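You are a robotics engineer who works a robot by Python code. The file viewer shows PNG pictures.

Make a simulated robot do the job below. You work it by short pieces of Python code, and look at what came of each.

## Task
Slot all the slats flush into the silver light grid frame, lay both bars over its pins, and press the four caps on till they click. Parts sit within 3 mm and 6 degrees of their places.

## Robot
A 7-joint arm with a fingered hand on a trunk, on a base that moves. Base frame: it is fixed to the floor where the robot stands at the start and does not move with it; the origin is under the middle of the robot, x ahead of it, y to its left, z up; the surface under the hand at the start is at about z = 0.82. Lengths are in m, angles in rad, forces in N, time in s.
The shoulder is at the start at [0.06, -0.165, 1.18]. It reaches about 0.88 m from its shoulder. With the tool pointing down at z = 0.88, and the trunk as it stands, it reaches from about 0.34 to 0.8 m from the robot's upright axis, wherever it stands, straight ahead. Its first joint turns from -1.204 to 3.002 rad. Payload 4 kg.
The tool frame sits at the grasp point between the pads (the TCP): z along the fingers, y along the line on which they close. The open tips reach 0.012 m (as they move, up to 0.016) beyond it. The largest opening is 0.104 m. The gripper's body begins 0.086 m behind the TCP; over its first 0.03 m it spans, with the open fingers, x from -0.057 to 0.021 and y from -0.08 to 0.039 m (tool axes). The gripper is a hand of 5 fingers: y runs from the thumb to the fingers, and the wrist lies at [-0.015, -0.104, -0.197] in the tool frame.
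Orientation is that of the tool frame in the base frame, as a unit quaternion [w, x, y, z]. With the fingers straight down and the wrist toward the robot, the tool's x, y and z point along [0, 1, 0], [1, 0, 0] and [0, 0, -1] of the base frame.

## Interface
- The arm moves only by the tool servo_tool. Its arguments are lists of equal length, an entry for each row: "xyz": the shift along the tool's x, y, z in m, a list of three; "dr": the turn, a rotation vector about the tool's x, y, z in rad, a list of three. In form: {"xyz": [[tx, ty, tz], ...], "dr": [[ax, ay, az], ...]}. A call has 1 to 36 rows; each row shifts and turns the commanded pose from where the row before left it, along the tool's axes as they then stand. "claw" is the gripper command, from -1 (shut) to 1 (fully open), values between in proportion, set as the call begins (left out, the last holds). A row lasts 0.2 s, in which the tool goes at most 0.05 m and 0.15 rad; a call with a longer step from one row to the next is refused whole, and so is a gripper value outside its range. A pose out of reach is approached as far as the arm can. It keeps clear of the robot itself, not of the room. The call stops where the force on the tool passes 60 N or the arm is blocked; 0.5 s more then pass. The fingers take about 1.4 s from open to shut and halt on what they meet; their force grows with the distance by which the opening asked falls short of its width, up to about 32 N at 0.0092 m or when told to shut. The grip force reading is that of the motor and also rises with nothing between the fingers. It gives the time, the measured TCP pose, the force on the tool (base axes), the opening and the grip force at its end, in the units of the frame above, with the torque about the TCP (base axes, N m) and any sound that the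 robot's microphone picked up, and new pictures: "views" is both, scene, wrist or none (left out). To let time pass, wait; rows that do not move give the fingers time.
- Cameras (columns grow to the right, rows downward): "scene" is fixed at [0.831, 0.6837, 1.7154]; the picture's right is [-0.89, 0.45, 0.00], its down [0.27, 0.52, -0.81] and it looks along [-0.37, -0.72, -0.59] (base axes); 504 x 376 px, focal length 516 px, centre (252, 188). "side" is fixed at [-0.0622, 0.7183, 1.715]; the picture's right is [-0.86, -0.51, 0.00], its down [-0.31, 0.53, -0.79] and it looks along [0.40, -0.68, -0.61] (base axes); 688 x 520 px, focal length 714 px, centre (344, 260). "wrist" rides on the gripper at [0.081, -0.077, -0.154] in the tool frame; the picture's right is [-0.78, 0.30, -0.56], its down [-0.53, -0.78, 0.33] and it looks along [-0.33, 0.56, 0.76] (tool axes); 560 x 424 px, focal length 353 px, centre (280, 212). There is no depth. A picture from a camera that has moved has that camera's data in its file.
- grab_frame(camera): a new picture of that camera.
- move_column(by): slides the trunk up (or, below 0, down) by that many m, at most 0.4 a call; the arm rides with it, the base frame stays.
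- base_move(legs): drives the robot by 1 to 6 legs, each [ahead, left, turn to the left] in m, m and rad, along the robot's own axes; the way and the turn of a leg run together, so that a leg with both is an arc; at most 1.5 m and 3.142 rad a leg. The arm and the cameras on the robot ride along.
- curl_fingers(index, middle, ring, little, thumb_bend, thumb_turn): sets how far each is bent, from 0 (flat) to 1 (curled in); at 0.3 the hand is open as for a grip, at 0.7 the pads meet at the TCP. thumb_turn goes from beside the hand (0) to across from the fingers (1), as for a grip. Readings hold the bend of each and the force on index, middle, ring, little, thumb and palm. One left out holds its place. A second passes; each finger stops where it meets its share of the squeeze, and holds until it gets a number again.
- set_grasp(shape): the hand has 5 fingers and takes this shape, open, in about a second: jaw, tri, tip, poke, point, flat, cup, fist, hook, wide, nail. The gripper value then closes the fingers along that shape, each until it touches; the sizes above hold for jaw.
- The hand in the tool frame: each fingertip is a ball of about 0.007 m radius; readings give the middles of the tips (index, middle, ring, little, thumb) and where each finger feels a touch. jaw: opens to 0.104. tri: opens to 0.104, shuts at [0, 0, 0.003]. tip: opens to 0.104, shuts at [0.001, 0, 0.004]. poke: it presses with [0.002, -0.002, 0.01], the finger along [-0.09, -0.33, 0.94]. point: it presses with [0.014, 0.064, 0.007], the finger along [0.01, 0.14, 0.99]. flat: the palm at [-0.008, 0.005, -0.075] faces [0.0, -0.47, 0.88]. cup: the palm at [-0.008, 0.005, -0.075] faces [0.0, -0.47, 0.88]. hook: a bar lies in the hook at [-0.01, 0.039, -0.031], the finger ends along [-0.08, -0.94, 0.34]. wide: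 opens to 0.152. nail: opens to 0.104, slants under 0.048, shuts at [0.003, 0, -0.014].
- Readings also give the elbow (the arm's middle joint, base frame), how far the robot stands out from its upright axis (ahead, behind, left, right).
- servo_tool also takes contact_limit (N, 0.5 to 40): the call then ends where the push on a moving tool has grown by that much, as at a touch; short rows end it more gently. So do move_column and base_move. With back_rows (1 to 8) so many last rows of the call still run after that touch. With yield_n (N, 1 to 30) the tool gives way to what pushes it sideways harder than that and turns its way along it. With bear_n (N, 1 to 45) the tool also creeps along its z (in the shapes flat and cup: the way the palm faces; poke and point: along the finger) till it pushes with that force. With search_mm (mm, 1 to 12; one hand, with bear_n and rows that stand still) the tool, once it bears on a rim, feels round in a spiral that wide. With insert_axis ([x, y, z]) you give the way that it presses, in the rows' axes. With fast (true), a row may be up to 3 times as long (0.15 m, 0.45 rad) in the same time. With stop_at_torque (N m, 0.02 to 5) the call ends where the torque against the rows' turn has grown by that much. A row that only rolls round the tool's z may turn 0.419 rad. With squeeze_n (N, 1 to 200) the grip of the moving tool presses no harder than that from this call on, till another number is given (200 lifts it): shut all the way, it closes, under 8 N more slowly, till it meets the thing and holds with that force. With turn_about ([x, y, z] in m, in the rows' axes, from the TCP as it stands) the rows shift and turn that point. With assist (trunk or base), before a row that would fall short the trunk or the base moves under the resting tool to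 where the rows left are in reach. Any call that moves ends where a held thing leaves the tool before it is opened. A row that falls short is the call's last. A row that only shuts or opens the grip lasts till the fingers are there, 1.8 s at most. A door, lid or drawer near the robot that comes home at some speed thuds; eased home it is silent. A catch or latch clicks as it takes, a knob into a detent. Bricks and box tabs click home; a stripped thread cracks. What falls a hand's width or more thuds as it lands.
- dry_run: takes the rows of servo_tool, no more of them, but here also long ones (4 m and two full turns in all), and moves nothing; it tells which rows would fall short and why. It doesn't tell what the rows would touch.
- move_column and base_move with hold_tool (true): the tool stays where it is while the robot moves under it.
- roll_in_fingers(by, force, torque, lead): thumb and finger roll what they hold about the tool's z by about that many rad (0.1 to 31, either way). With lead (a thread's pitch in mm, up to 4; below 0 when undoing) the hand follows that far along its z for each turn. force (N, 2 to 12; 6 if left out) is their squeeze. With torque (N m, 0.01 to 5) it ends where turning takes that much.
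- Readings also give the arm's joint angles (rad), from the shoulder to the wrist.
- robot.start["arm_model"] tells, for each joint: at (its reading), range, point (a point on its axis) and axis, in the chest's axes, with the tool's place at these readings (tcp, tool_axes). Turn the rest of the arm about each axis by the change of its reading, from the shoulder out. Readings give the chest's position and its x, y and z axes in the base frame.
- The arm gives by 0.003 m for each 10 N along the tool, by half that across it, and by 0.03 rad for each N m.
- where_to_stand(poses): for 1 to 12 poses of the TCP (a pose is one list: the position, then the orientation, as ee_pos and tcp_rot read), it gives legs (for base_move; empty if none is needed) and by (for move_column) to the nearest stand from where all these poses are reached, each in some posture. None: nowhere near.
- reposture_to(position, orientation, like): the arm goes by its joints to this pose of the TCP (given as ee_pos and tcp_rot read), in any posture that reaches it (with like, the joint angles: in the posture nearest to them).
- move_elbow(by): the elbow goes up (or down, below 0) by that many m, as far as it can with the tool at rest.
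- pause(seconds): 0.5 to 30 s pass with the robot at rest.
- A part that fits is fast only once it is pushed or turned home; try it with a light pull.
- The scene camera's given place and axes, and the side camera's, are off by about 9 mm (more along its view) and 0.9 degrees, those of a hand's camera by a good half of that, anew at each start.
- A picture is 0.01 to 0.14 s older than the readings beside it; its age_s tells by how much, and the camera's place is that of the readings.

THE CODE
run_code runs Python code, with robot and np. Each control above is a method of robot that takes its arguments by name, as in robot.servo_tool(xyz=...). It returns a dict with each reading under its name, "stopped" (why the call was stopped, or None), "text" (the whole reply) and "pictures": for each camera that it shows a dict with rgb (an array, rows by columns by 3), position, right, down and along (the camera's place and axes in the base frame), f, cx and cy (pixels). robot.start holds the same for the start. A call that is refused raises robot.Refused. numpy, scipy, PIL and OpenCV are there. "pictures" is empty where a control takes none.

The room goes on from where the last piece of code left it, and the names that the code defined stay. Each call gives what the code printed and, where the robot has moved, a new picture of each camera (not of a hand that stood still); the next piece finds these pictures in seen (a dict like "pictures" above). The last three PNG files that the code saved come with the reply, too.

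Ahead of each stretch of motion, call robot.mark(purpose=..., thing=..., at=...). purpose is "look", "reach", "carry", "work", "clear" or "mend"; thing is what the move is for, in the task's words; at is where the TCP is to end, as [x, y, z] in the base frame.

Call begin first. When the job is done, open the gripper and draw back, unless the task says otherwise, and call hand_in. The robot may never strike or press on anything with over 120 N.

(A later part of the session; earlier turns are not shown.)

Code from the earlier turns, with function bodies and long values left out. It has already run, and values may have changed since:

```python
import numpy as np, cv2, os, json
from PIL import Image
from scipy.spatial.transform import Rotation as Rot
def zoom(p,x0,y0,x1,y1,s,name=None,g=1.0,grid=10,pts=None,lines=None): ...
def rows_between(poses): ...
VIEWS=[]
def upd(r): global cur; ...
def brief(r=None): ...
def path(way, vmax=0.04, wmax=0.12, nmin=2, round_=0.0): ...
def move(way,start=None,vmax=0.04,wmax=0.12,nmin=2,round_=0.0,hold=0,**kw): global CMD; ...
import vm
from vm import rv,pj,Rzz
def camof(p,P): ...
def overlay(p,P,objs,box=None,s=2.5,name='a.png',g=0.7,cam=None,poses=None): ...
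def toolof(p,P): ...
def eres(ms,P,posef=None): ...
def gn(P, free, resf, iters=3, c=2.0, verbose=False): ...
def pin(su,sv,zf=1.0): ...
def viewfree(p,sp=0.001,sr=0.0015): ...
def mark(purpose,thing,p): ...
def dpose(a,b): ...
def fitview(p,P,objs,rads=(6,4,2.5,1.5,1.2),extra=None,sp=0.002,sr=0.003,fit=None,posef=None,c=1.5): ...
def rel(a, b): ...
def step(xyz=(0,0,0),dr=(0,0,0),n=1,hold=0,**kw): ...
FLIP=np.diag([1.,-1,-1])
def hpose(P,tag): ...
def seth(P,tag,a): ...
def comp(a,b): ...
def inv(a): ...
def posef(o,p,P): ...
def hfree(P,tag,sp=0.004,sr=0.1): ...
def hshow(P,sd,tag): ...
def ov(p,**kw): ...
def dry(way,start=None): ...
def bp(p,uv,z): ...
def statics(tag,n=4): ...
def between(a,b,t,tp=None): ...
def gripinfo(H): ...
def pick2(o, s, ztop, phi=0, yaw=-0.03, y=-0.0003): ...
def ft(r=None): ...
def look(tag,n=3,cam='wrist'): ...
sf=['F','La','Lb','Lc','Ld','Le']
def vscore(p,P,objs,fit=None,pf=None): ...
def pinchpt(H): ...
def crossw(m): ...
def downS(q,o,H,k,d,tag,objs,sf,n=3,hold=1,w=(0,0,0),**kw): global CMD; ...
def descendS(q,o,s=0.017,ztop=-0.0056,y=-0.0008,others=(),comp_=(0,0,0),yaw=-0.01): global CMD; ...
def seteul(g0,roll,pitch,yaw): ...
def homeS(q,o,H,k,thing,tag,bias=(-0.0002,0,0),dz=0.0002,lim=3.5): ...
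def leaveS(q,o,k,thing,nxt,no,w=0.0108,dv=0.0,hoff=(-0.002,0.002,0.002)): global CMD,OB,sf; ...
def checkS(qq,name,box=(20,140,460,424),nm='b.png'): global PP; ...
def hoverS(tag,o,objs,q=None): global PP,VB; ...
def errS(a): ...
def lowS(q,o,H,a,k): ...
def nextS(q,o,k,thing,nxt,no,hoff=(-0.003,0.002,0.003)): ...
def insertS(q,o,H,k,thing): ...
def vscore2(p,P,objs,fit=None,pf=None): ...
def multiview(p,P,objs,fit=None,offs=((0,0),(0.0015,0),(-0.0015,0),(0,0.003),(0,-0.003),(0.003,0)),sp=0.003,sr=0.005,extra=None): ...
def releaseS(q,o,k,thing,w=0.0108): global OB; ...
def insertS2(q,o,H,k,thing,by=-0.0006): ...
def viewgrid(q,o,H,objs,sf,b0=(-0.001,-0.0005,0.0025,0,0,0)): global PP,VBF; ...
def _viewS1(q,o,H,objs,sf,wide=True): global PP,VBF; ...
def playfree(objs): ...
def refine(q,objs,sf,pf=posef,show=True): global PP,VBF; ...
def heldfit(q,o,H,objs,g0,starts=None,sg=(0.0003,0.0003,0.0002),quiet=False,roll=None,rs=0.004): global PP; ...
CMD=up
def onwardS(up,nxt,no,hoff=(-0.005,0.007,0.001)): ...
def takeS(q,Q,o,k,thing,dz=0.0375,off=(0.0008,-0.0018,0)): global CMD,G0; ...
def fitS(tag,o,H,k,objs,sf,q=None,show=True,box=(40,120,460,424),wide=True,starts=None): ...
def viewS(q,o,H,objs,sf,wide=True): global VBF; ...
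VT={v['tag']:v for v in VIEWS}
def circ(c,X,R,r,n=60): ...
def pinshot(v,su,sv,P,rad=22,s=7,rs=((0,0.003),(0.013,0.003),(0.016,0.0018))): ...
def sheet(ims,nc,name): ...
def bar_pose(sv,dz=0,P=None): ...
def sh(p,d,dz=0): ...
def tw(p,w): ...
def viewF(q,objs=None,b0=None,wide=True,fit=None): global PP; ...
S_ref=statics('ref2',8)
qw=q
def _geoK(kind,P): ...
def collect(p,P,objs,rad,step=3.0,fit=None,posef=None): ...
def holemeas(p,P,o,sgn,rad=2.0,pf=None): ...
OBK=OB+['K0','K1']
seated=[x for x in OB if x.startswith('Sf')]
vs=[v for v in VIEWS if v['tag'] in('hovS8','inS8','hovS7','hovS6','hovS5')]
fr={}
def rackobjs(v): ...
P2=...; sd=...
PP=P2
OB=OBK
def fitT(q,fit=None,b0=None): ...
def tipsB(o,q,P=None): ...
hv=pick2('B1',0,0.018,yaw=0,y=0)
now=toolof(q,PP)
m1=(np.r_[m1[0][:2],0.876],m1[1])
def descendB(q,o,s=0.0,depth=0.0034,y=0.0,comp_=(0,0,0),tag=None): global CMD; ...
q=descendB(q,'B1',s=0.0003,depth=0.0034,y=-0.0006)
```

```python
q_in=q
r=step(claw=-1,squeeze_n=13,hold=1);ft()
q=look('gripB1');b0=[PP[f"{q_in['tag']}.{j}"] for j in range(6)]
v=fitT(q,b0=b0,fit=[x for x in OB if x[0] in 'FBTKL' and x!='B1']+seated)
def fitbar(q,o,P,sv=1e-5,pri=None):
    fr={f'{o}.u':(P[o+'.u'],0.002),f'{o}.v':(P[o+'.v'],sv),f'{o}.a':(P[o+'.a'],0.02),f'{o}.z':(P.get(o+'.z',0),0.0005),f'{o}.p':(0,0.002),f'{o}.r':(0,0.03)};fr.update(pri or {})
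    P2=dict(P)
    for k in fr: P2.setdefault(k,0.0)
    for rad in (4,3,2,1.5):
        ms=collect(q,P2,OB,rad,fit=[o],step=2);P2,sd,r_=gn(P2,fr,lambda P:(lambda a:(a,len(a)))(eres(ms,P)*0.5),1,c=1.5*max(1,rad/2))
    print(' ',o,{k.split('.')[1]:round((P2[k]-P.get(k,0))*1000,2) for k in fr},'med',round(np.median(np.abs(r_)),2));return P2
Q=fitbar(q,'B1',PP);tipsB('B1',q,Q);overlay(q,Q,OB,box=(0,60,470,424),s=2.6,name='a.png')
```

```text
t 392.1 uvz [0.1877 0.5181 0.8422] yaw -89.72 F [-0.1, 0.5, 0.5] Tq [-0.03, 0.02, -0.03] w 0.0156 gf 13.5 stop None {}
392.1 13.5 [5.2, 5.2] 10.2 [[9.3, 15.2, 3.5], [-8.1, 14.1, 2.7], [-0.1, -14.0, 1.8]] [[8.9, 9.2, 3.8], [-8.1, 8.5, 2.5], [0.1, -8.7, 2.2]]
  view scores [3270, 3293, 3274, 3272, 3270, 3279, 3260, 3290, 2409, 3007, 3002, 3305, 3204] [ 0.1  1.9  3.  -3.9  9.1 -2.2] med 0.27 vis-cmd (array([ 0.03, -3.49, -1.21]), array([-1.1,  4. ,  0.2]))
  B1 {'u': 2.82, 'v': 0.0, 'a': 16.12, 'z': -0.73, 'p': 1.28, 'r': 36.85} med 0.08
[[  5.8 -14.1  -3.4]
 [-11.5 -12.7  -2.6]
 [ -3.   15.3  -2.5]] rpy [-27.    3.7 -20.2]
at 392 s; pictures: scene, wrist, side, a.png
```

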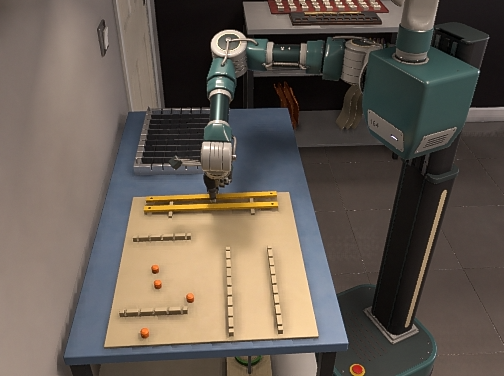

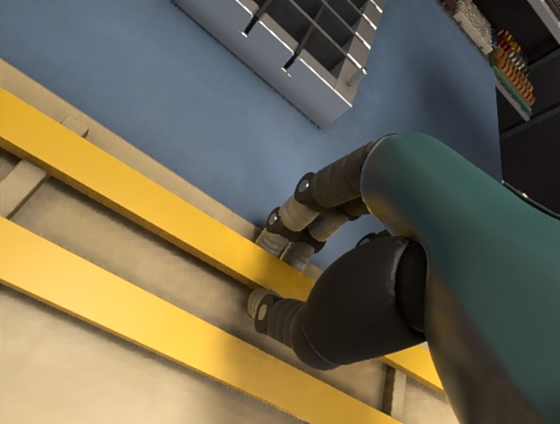

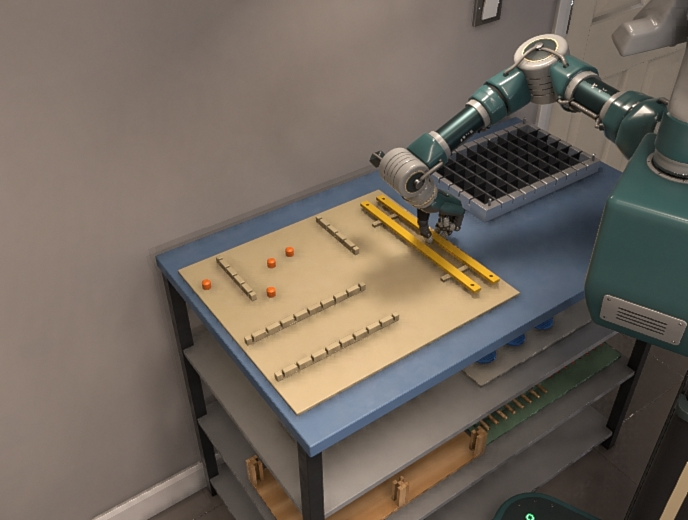

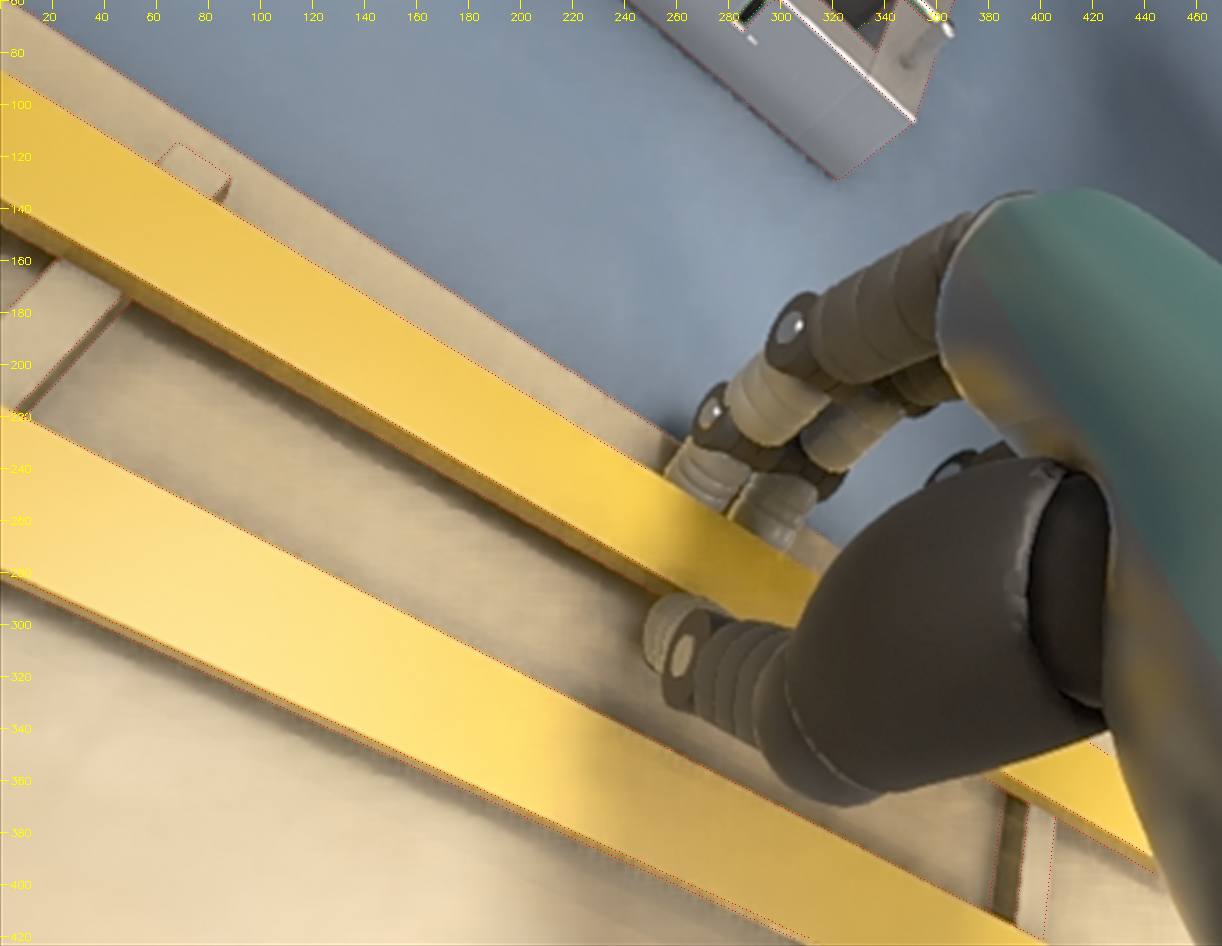

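```python
_=fitbar(q_in,'B1',PP)
def edgestats(v,P,o,pf=None):
    ms=collect(v,P,OB,2.0,fit=[o],step=2,posef=pf);m=ms[0];r=eres(ms,P,pf)*0.5;x=m['la'][:,0]*(1-m['T'])+m['lb'][:,0]*m['T']
    for e in np.unique(m['E']):
        k=m['E']==e;print('  edge',e,'y %.0f z %.1f'%(m['la'][k][0,1]*1000,m['la'][k][0,2]*1000),[(round(float(np.median(r[k&(x>lo)&(x<hi)])),2),int((k&(x>lo)&(x<hi)).sum())) if (k&(x>lo)&(x<hi)).any() else None for lo,hi in((0.1,0.2),(0.05,0.1),(0,0.05),(-0.2,0))])
for v in (VT.get('wayB1',qw),[v for v in VIEWS if v['tag']=='hovB1'][0],q_in):
    print(v['tag']);edgestats(v,PP,'B1')
Q=fitbar(q,'B1',PP,pri={'B1.z':(0,1e-5),'B1.r':(0,1e-4),'B1.p':(0,1e-4)});tipsB('B1',q,Q);edgestats(q,Q,'B1')
```

```text
B1 {'u': 0.59, 'v': -0.0, 'a': -0.71, 'z': -1.07, 'p': 1.33, 'r': 10.97} med 0.09
wayB1
  edge 0 y -9 z 0.0 [(0.35, 75), (0.21, 38), (0.31, 23), (-0.03, 25)]
  edge 4 y 9 z 0.0 [(0.15, 79), (-0.11, 35), (-0.32, 2), (-0.09, 45)]
  edge 5 y 9 z 0.0 [(1.42, 1), None, None, None]
  edge 6 y 9 z -7.6 [(0.32, 70), (0.6, 39), (0.49, 2), (0.7, 8)]
  edge 9 y -9 z 0.0 [(-0.11, 16), None, None, None]
hovB1
  edge 0 y -9 z 0.0 [(0.33, 55), (0.23, 54), (0.12, 44), (0.03, 43)]
  edge 4 y 9 z 0.0 [(0.37, 41), (0.29, 57), (0.39, 43), (0.07, 48)]
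  edge 6 y 9 z -7.6 [(0.54, 39), (0.45, 55), (0.33, 44), (0.61, 32)]
  edge 7 y 9 z -7.6 [None, None, None, (1.26, 2)]
inB1
  edge 0 y -9 z 0.0 [(0.27, 53), (0.2, 60), (0.15, 37), (0.17, 17)]
  edge 4 y 9 z 0.0 [(0.56, 36), (0.45, 64), (0.37, 52), (0.08, 48)]
  edge 6 y 9 z -7.6 [(0.5, 34), (0.31, 62), (0.27, 51), (0.33, 58)]
  B1 {'u': 2.48, 'v': 0.0, 'a': 16.99, 'z': -0.0, 'p': 0.02, 'r': 0.01} med 0.42
[[  5.8 -14.4  -4.7]
 [-11.6 -12.9  -3.8]
 [ -3.   15.   -2.6]] rpy [  9.8   5.7 -20.9]
  edge 0 y -9 z 0.0 [(0.64, 52), (0.54, 60), (0.48, 32), (0.36, 4)]
  edge 4 y 9 z 0.0 [(0.58, 36), (0.48, 64), (0.4, 47), (-0.01, 32)]
  edge 6 y 9 z -7.6 [(0.05, 35), (-0.06, 62), (-0.18, 45), (0.02, 37)]
at 392 s; pictures: none, as the robot has not moved
```

```python
if not globals().get('_collect2'): _collect2=collect
def collect(p,P,objs,rad,step=3.0,fit=None,posef=None):
    out=_collect2(p,P,objs,rad,step,fit,posef)
    if p['cam']=='wrist':
        for m in out:
            if m['o'][0]=='B':
                lo=(m['la'][:,2]<-0.001)&(m['lb'][:,2]<-0.001);lng=np.abs(m['la'][:,0]-m['lb'][:,0])>0.1
                b=np.where(lo,0.33,np.where(m['sil'],0.2,0.4))*lng;m['m']=m['m']+m['n']*b[:,None]
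    return out
qh=[v for v in VIEWS if v['tag']=='hovB1'][0];qg=q
def linkfit(views,o,holes,P):
    fr={}
    for v in views: fr.update(viewfree(v,0.004,0.008))
    for b in [x for x in OB if x[0]=='B']:
        for k,s_0 in(('u',0.001),('v',0.001),('a',0.002)): fr[f'{b}.{k}']=(P[f'{b}.{k}'],s_0)
    for b in('K0','K1'):
        for k,s_0 in(('u',0.001),('v',0.001),('a',0.003)): fr[f'{b}.{k}']=(P[f'{b}.{k}'],s_0)
    fr.update({'KW':(P['KW'],0.0005),'KL':(P['KL'],0.001),'zb':(P['zb'],0.0005)});P2=dict(P)
    for rad in (2.5,2,1.5,1.3):
        ms=[]
        for v in views: ms+=collect(v,P2,OB,rad,fit=[x for x in OB if x[0] in 'FBTKL' and not(x==o and v['tag'].startswith('grip'))]+seated)
        hs=[holemeas(v,P2,b,sg,rad) for v,b,sg in holes]
        w=np.concatenate([np.full(len(m['E']),{'K':1.0,'B':0.5}.get(m['o'][0],0.3)) for m in ms])
        P2,sd,r_=gn(P2,fr,lambda P:(lambda a:(a,len(a)))(np.r_[eres(ms,P)*w,np.concatenate([h(P) for h in hs])*1.0]),1,c=1.5)
    for k in fr: print(k,round(P2[k]*1000,2),'(%.2f)'%((P2[k]-P[k])*1000),end='; ')
    print();return P2
PL=linkfit([qw,qh,q_in,qg],'B1',[(qw,'B0',1),(qw,'B1',1)],PP)
for P_ in (PP,PL): print('bar centre in tool',np.round(rel(toolof(qg,P_),vm.opose('B1',P_))[0]*1000,2),np.round(rel(toolof(q_in,P_),vm.opose('B1',P_))[0]*1000,2))
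a=zoom(qh,425,380,465,420,20,None,0.8);po=vm.opose('B1',PL)
for u in circ(camof(qh,PL),po[0]+po[1]@[-PL['pu'],0,0],po[1],PL['hr'],80):
    i=((u-[425,380])*20).astype(int);a[i[1]:i[1]+2,i[0]:i[0]+2]=(255,0,0)
Image.fromarray(a).save('a.png')
S_g=statics('gripB1',8)
def statbar(S,o,P,free=('u','v','a'),objs=None):
    fr={f'{o}.{k}':(P.get(f'{o}.{k}',0),0.003 if k in'uvz' else 0.02) for k in free};P2=dict(P)
    for k in fr: P2.setdefault(k,0.0)
    for rad in (2.5,2,1.5):
        ms=[m for c in S for m in collect(S[c],P2,objs or OB,rad,fit=[o],step=1.0)];P2,sd,r_=gn(P2,fr,lambda P:(lambda a:(a,len(a)))(eres(ms,P)*0.5),1,c=1.0)
    print(' ',o,{k:(round((P2[k]-P.get(k,0))*1000,2),round(sd[k]*1000,2)) for k in fr});return P2
for S in (S_ref,S_g):
    for o in('B0','B1'): _=statbar(S,o,PL)
```

```text
wayB1.0 0.53 (-0.02); wayB1.1 -0.73 (-1.11); wayB1.2 1.32 (-0.84); wayB1.3 0.65 (2.62); wayB1.4 1.93 (-2.17); wayB1.5 -0.21 (1.00); hovB1.0 -1.77 (-0.17); hovB1.1 3.46 (-0.93); hovB1.2 3.06 (-0.71); hovB1.3 -0.43 (4.33); hovB1.4 4.15 (-2.49); hovB1.5 -0.99 (0.64); inB1.0 -0.51 (-0.17); inB1.1 1.26 (-0.89); inB1.2 2.13 (-0.77); inB1.3 2.18 (4.91); inB1.4 4.99 (-3.19); inB1.5 -1.7 (1.06); gripB1.0 -0.29 (-0.40); gripB1.1 1.23 (-0.64); gripB1.2 1.81 (-1.24); gripB1.3 0.6 (4.52); gripB1.4 4.45 (-4.68); gripB1.5 -2.57 (-0.33); B0.u 142.08 (-0.20); B0.v 522.63 (-0.70); B0.a 1576.74 (-2.31); B1.u 184.48 (-0.24); B1.v 520.97 (-0.65); B1.a 1576.74 (-0.95); K0.u 159.04 (0.03); K0.v 632.32 (-0.40); K0.a 5.43 (-0.74); K1.u 160.59 (0.67); K1.v 413.84 (2.55); K1.a 8.17 (0.97); KW 9.33 (-0.13); KL 88.17 (-0.67); zb 847.23 (0.51); 
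bar centre in tool [ 3.17 -1.55 -0.99] [ 2.92 -1.11 -1.14]
bar centre in tool [ 2.52 -2.07 -2.73] [ 2.36 -1.74 -2.54]
  B0 {'B0.u': (-0.91, np.float64(0.14)), 'B0.v': (-1.72, np.float64(0.81)), 'B0.a': (0.69, np.float64(1.39))}
  B1 {'B1.u': (0.05, np.float64(0.15)), 'B1.v': (-1.78, np.float64(0.82)), 'B1.a': (0.76, np.float64(1.47))}
  B0 {'B0.u': (-1.05, np.float64(0.14)), 'B0.v': (-1.73, np.float64(0.81)), 'B0.a': (-0.67, np.float64(1.4))}
  B1 {'B1.u': (2.13, np.float64(0.17)), 'B1.v': (-1.21, np.float64(0.81)), 'B1.a': (11.96, np.float64(1.48))}
at 392 s; pictures: a.png
```

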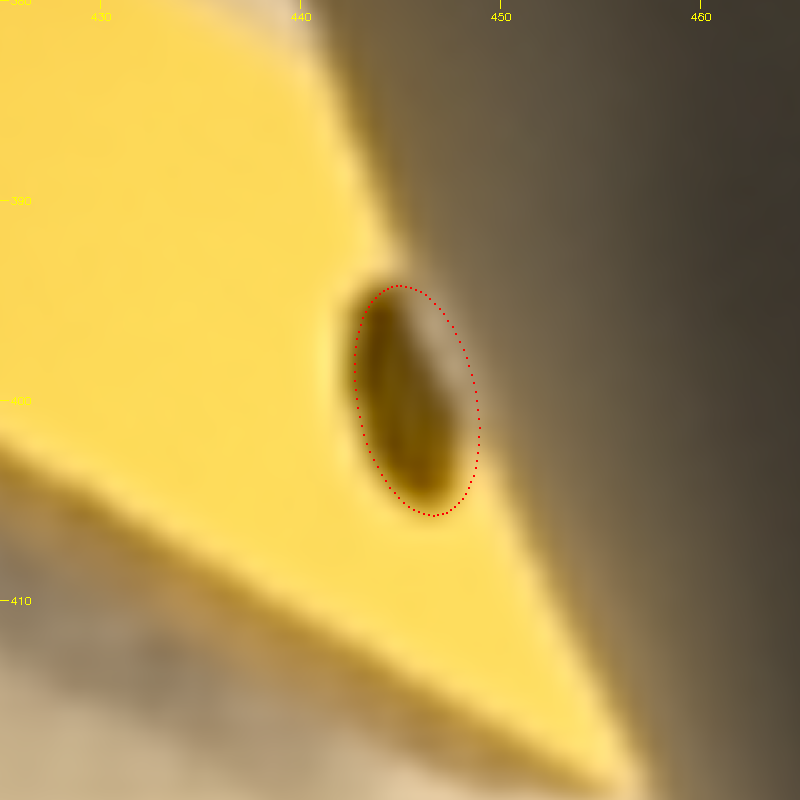

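```python
def holeblob(p,uv,r=3.2):
    im=p['rgb'].astype(float);Y=(im[...,0]+im[...,1])/2;uv=np.array(uv,float)
    for it in range(5):
        x0,y0=int(uv[0])-6,int(uv[1])-6;yy,xx=np.mgrid[y0:y0+13,x0:x0+13]+0.5;w=Y[y0:y0+13,x0:x0+13];yl=((im[...,0]+im[...,1])/2-im[...,2])[y0:y0+13,x0:x0+13]
        d=np.hypot((xx-uv[0])/1.15,(yy-uv[1])/0.75);top=np.percentile(w[d<r+0.8],80);k=np.clip(top-w-0.15*(top-w[d<2].min()),0,None)*np.clip(r-0.7-d+0.5,0,1)
        uv=np.array([(k*xx).sum(),(k*yy).sum()])/k.sum()
    return uv,top-w[d<2].min()
for nm,S in(('ref',S_ref),('grip',S_g)):
    for o in('B0','B1'):
        for sg in(1,-1):
            po=vm.opose(o,Q if (nm=='grip' and o=='B1') else PP);X=po[0]+po[1]@[sg*PP['pu'],0,0];out=[]
            for c in('side','scene'):
                m=pj(camof(S[c],PP),X);uv,con=holeblob(S[c],m);out.append((c,np.round(uv-m,2),round(con),np.round((bp(S[c],uv,X[2])-X)[:2]*1000,2)))
            print(nm,o,sg,out)
ims=[]
for c in('side','scene'):
    for su,sv in((-1,-1),(1,-1),(-1,1),(1,1)): ims.append(pinshot(S_ref[c],su,sv,PP,rad=8,s=20,rs=((0,0.003),(0.0165,0.003)))[0])
sheet(ims,4,'a.png')
```

```text
ref B0 1 [('side', array([0.54, 0.29]), 106, array([ 0.29, -1.58])), ('scene', array([ 0.22, -0.28]), 148, array([ 1.19, -0.48]))]
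ref B0 -1 [('side', array([0.51, 0.28]), 125, array([ 0.23, -1.14])), ('scene', array([ 0.46, -0.02]), 150, array([ 0.01, -1.26]))]
ref B1 1 [('side', array([0.41, 0.24]), 110, array([ 0.17, -1.27])), ('scene', array([0.3 , 1.13]), 131, array([-5.14, -1.3 ]))]
ref B1 -1 [('side', array([0.8 , 0.17]), 123, array([ 0.9 , -1.24])), ('scene', array([0.53, 1.12]), 137, array([-5.22, -1.02]))]
grip B0 1 [('side', array([0.54, 0.29]), 104, array([ 0.3 , -1.59])), ('scene', array([ 0.22, -0.28]), 139, array([ 1.17, -0.46]))]
grip B0 -1 [('side', array([0.51, 0.28]), 125, array([ 0.24, -1.15])), ('scene', array([ 0.47, -0.02]), 149, array([ 0.04, -1.27]))]
grip B1 1 [('side', array([0.62, 0.13]), 106, array([ 0.81, -1.2 ])), ('scene', array([0.09, 0.95]), 126, array([-4.29, -0.66]))]
grip B1 -1 [('side', array([0.2 , 0.12]), 120, array([ 0.05, -0.48])), ('scene', array([0.23, 1.02]), 137, array([-4.74, -0.21]))]
at 392 s; pictures: a.png
```

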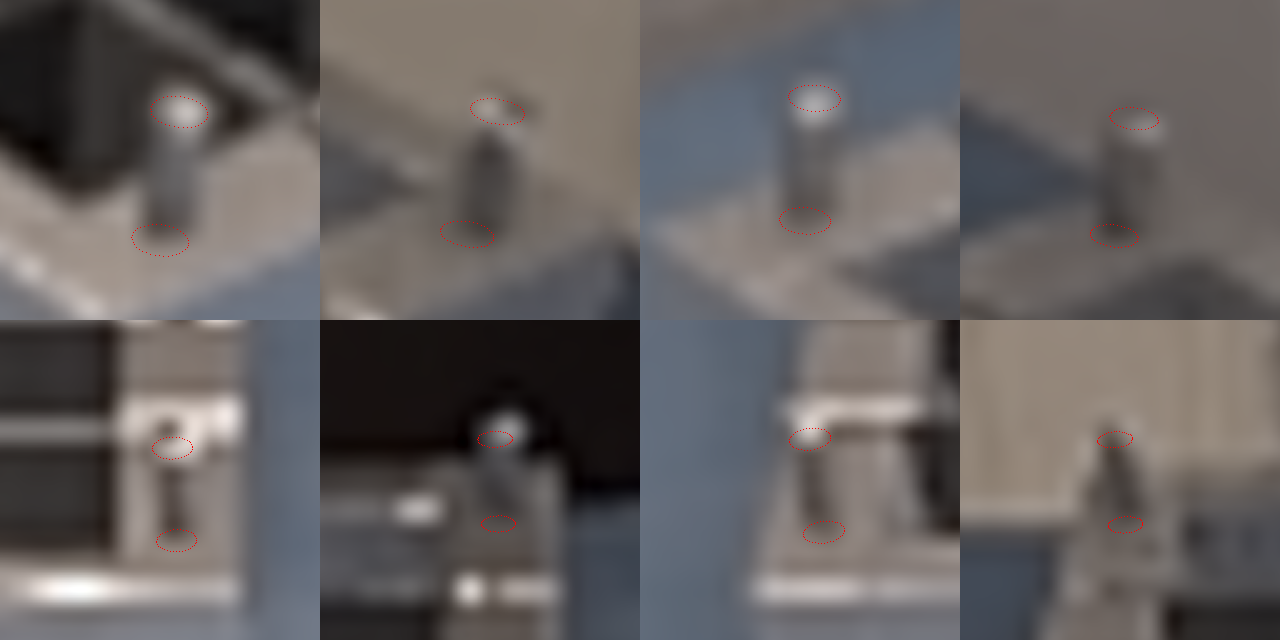

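```python
for k in('K1.v','K1.u'): PP[k]=0.5*(PP[k]+PL[k])
def heldB(q,o,H,g0,sg=(0.0001,0.0004,0.0006),rs=0.03,starts=((0,0),),quiet=False,rads=(5,3.5,2.5,1.8,1.5)):
    global PP
    tag=q['tag'];q['held']=o;q['htag']=tag;res=[];e=Rot.from_matrix(H[1]@FLIP.T).as_euler('xyz')
    for dp,dy in starts:
        R=Rot.from_euler('xyz',[e[0],e[1]+dp,e[2]+dy]).as_matrix()@FLIP;H0=(np.array([0,0,0.003])-R@g0,R)
        P2=dict(PP);seth(P2,tag,H0);fr=hfree(P2,tag,0.003,0.08)
        for rad in rads:
            ms=collect(q,P2,OB,rad,fit=[o],step=2,posef=posef)
            if not ms: break
            def rf(P):
                a=eres(ms,P,posef)*0.5;h=hpose(P,tag);return np.r_[a,(pinchpt(h)-g0)/sg,(Rot.from_matrix(h[1]@FLIP.T).as_euler('xyz')[0]-e[0])/rs],len(a)
            P2,sd,r=gn(P2,fr,rf,1,c=0.8*max(1,rad/1.5))
        else: res.append((vscore(q,P2,OB,[o],posef),P2,sd,np.median(np.abs(r[:-4]))))
    b=max(res,key=lambda r:r[0]);PP=b[1]
    if not quiet: print('  held scores',[round(r[0]) for r in res],'med %.2f'%b[3]);hshow(PP,b[2],tag);gripinfo(hpose(PP,tag))
    return hpose(PP,tag)
H=rel(toolof(qg,PP),vm.opose('B1',Q));GB=np.array([-0.00345,0.0,-0.0042])
H=heldB(qg,'B1',H,GB,sg=(0.0001,0.002,0.002))
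now=toolof(qg,PP);mark('carry','first bar',comp(bar_pose(-1),inv(H))[0]);up=(now[0]+[0,0,0.03],now[1])
r=move([up],start=now,vmax=0.012,hold=2);ft()
q=look('upB1');H=heldB(q,'B1',H,GB,sg=(0.0001,0.002,0.002),starts=[(0,0),(0.02,0),(-0.02,0),(0,0.02),(0,-0.02)]);ov(q,objs=['B1'],box=(0,60,470,424),s=2.6,name='a.png')
```

```text
held scores [2002] med 0.06
gripB1 in hand: x=3.47±0.10 y=0.49±0.30 z=-1.71±0.66 roll=11.71±5.91 pitch=-3.46±7.40 yaw=-16.19±3.34
  pinch point in part frame (s, side, height) [-3.5  0.5 -4.7]
t 393.8 uvz [0.1866 0.5183 0.8723] yaw -89.58 F [-0.4, -0.2, -0.2] Tq [0.01, 0.0, -0.01] w 0.015 gf 12.9 stop None {}
393.8 12.9 [6.3, 4.8] 11.1 [[7.5, 13.6, 4.4], [-9.2, 14.6, 3.2], [-0.2, -14.7, 2.7]] [[7.3, 8.5, 3.9], [-8.7, 9.1, 2.9], [-0.3, -8.7, 3.0]]
  held scores [1775, 1967, 1777, 1967, 1774] med 0.06
upB1 in hand: x=3.52±0.11 y=0.56±0.28 z=-1.05±0.62 roll=13.40±5.89 pitch=-18.41±6.78 yaw=3.88±3.12
  pinch point in part frame (s, side, height) [-3.4  0.5 -4.1]
at 394 s; pictures: scene, wrist, side, a.png
```

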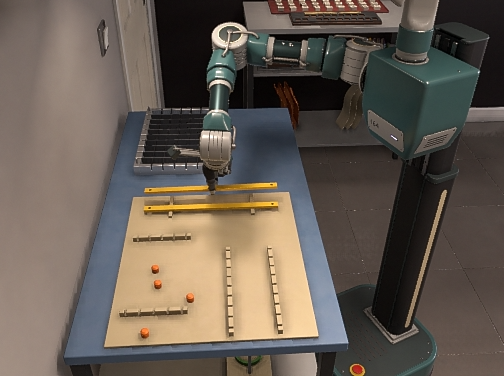

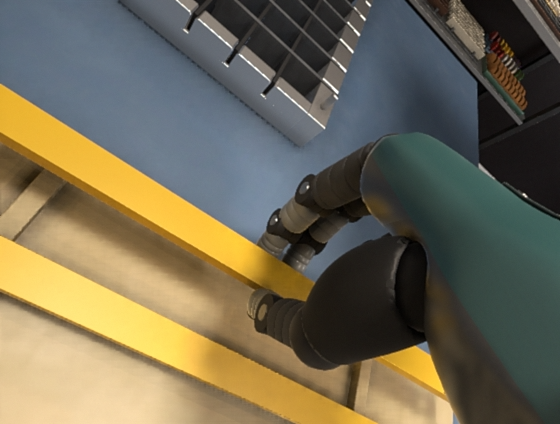

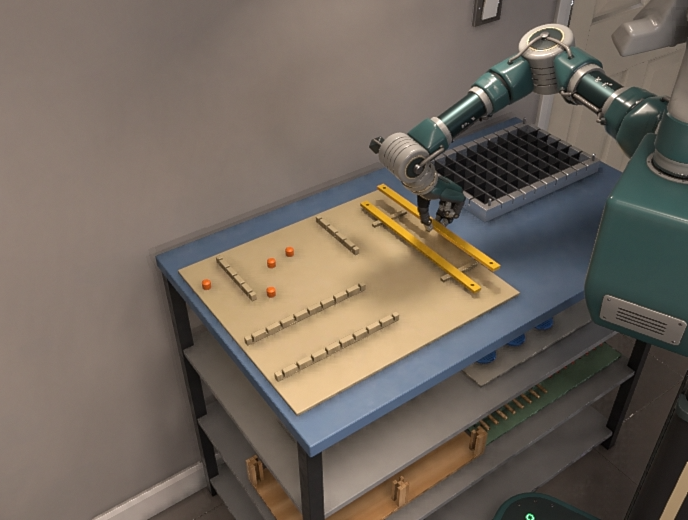

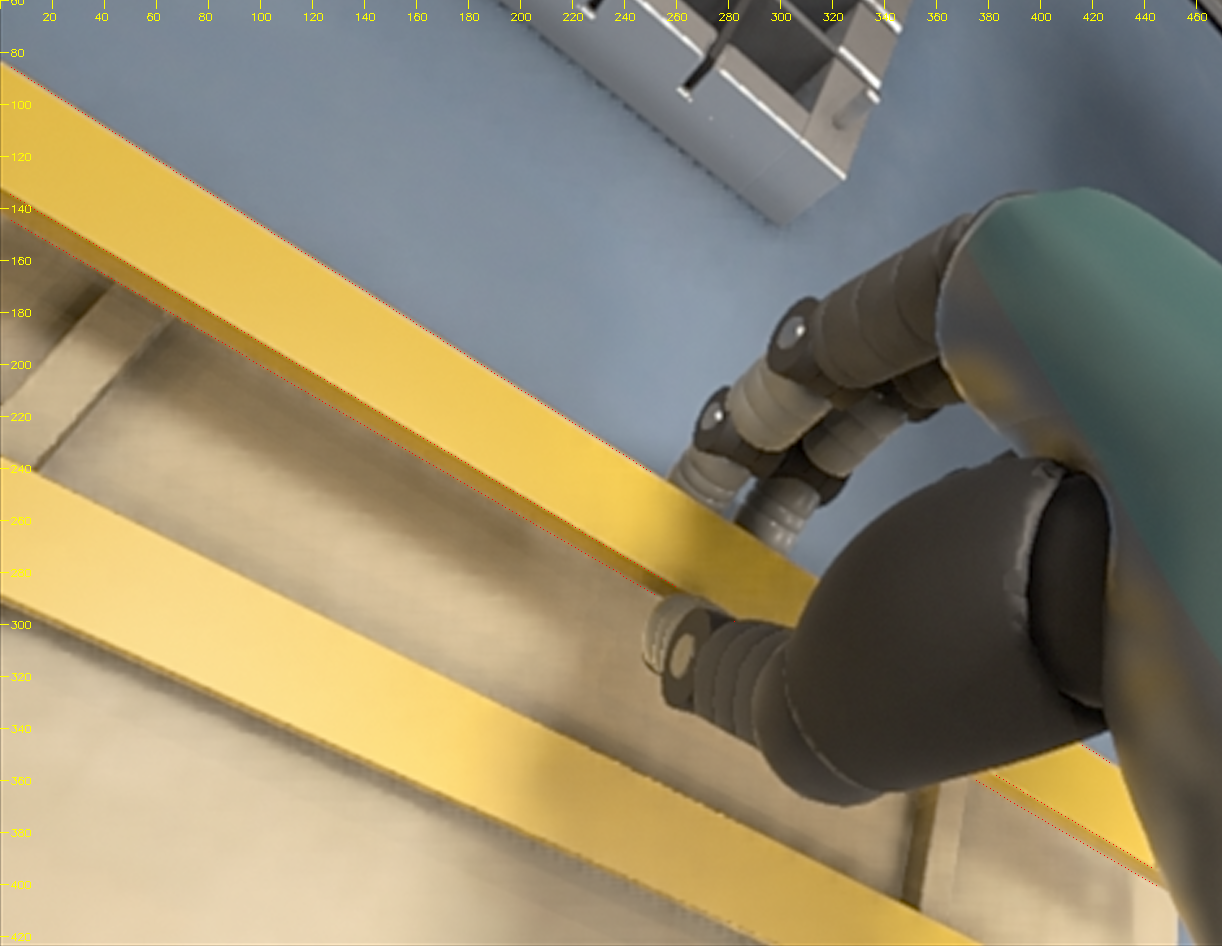

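```python
GB=np.array([-0.0033,0.0003,-0.0043])
tg=comp(bar_pose(-1,0.027),inv(H));up=CMD
m1=between(up,tg,0.12,0.10);m1=(np.r_[m1[0][:2],0.905],m1[1]);m2=between(up,tg,0.94,0.95);m2=(np.r_[m2[0][:2],0.905],m2[1])
print(dry([m1,between(m1,m2,0.5,0.5),m2,tg]))
r=move([m1,m2,tg],vmax=0.03,wmax=0.08,round_=1.5,hold=3);print(r['joint angles']);ft()
q=look('hovP1');Image.fromarray(zoom(q,0,0,470,424,2.6,None,0.9)).save('a.png')
```

```text
every row is in reach
t 399.7 uvz [0.5112 0.5214 0.8893] yaw 0.18 F [-0.1, -0.6, -0.8] Tq [-0.02, 0.0, 0.0] w 0.015 gf 13.0 stop None {}
[1.758, 2.056, -1.984, 2.056, -2.145, 0.803, -2.522]
399.7 13.0 [5.6, 4.8] 10.6 [[8.1, 13.5, 4.0], [-9.2, 14.6, 3.2], [-0.2, -14.7, 2.7]] [[7.5, 8.9, 4.0], [-10.0, 9.5, 3.3], [-0.7, -9.0, 3.1]]
at 400 s; pictures: scene, wrist, side, a.png
```

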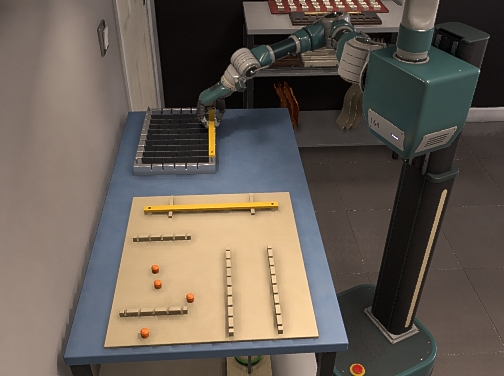

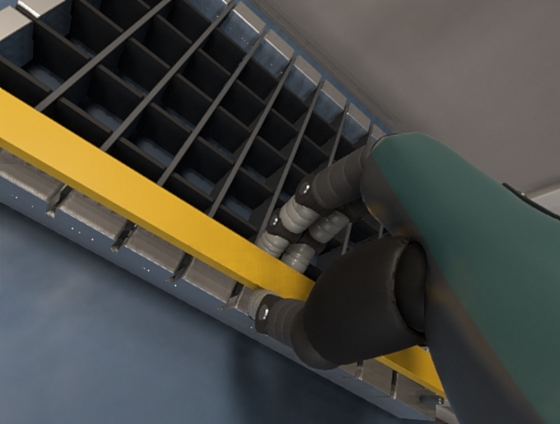

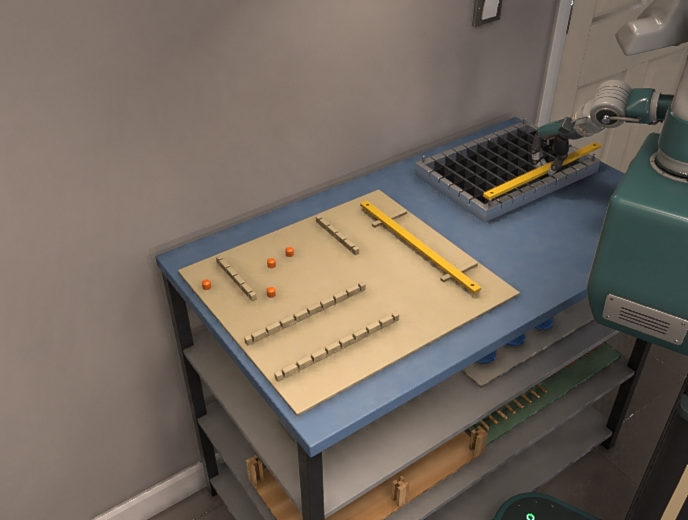

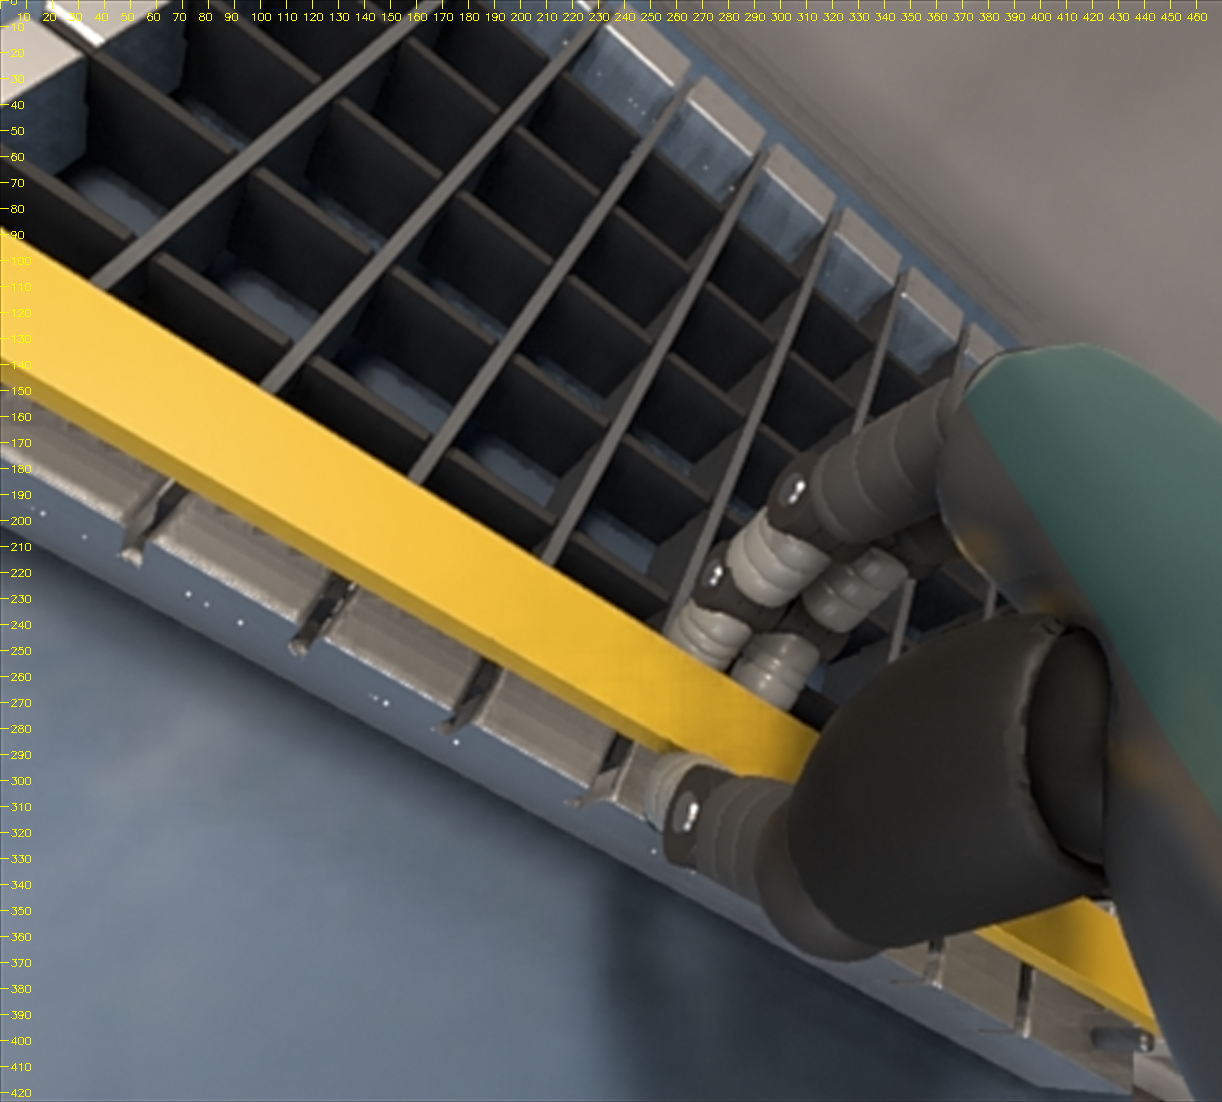

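```python
OBB=[x for x in OB if x not in('B1',)]+['B1'];OB=OBB
q['held']='B1';q['htag']=q['tag'];seth(PP,q['tag'],H)
v=viewF(q,objs=OB,b0=(0,0,0.001,0,0,0),fit=sf+seated);refine(q,OB,sf)
H=heldB(q,'B1',H,GB,starts=[(0,0),(0.02,0),(-0.02,0),(0,0.02),(0,-0.02)])
def repB(q,H,sv,P=None):
    P=P or PP;a=rel(bar_pose(sv,0,P),comp(toolof(q,P),H));e=Rot.from_matrix(a[1]).as_euler('xyz');o=[]
    for sg in(1,-1):
        X=a[0]+a[1]@[sg*P['pu'],0,-P['BH']];o.append((X-[sg*P['pu'],0,-P['BH']])*1000)
    print('  vs pins: rpy',np.round(e*1000,1),'hole bottoms (x,y,height over rail): left(+x)',np.round(o[0],2),'right(-x)',np.round(o[1],2));return a,np.array(o)
a,eo=repB(q,H,-1);ov(q,objs=OB,box=(0,0,470,424),s=2.6,name='a.png')
# local calibration of the fixed cameras on the frame
for c in('side','scene'):
    p_=S_ref[c];p_['colour']=[];P2,sd,ms,r_=fitview(p_,PP,[x for x in OB if x[0]!='B'],rads=(2,1.5,1.2),sp=0.001,sr=0.002,fit=['F'])
    X=np.array([pin(su,sv)(PP) for su,sv in((-1,-1),(1,-1),(-1,1),(1,1))]);print(c,np.round(pj(camof(p_,P2),X)-pj(camof(p_,PP),X),2).tolist(),np.median(np.abs(r_)))
S=statics('hovP1',8);B=comp(toolof(q,PP),H)
for sg in(1,-1):
    X=B[0]+B[1]@[sg*PP['pu'],0,0]
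    for c in('side','scene'):
        cm=camof(S[c],PP);m=pj(cm,X);uv,con=holeblob(S[c],m);J=np.array([(pj(cm,X+1e-3*np.eye(3)[j])-m) for j in range(3)]).T
        print(sg,c,np.round(m,1),np.round(uv-m,2),round(con),'px per mm',np.round(J,2).tolist())
A=overlay(S['side'],PP,['B1','F'],box=(470,130,610,225),s=9,name='b.png',poses={'B1':B});A=overlay(S['scene'],PP,['B1','F'],box=(190,95,235,180),s=12,name='c.png',poses={'B1':B})
```

```text
view scores [2826, 3070, 2826, 2825, 2830, 2825, 2786, 3050, 3032, 1716, 2432, 3319, 1460] [-1.4  2.3  2.8 -4.4  0.3  0.5] med 0.49 vis-cmd (array([-0.45,  2.2 ,  1.87]), array([ 10.6, -13.7,   7. ]))
  refined 3319 -> 4047 [-1.8  1.8  1.1  0.1 -1.5 -0.2] med 0.39
   {'La.v': 0.39, 'La.u': 0.61, 'Lb.v': -0.25, 'Lb.u': 0.17, 'Lc.v': -0.24, 'Lc.u': -0.44, 'Ld.v': 0.18, 'Ld.u': -0.57, 'Le.v': 0.0, 'Le.u': 0.12, 'Sf0.u': 0.27, 'Sf1.u': 0.21, 'Sf2.u': 0.05, 'Sf3.u': 0.03, 'Sf4.u': -0.01, 'Sf5.u': 0.18, 'Sf6.u': 0.23}
  held scores [1809, 1811, 1810, 694, 1809] med 0.14
hovP1 in hand: x=3.30±0.10 y=-0.21±0.18 z=-2.02±0.40 roll=-9.71±5.91 pitch=-1.07±5.55 yaw=-14.51±2.53
  pinch point in part frame (s, side, height) [-3.3 -0.1 -5. ]
  vs pins: rpy [-38.4  -1.3  25. ] hole bottoms (x,y,height over rail): left(+x) [ 0.28  2.33 28.77] right(-x) [ 0.39 -5.91 28.33]
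side [[0.0, 0.0], [0.0, 0.0], [0.0, 0.0], [0.0, 0.0]] 0.1336648040867396
scene [[0.0, 0.0], [0.0, 0.0], [0.0, 0.0], [0.0, 0.0]] 0.2159706605944329
1 side [491.9 192.4] [-0.09  0.43] 112 px per mm [[0.35, -0.33, 0.06], [-0.15, -0.21, -0.4]]
1 scene [212.3 151.8] [0.78 0.22] 93 px per mm [[0.0, -0.34, -0.01], [-0.18, 0.01, -0.29]]
-1 side [593.6 146.3] [ 1.   -1.25] 63 px per mm [[0.29, -0.34, 0.09], [-0.12, -0.18, -0.38]]
-1 scene [210.9 101. ] [5.24 1.24] 39 px per mm [[0.0, -0.29, -0.01], [-0.13, 0.01, -0.26]]
at 400 s; pictures: a.png, b.png, c.png
```

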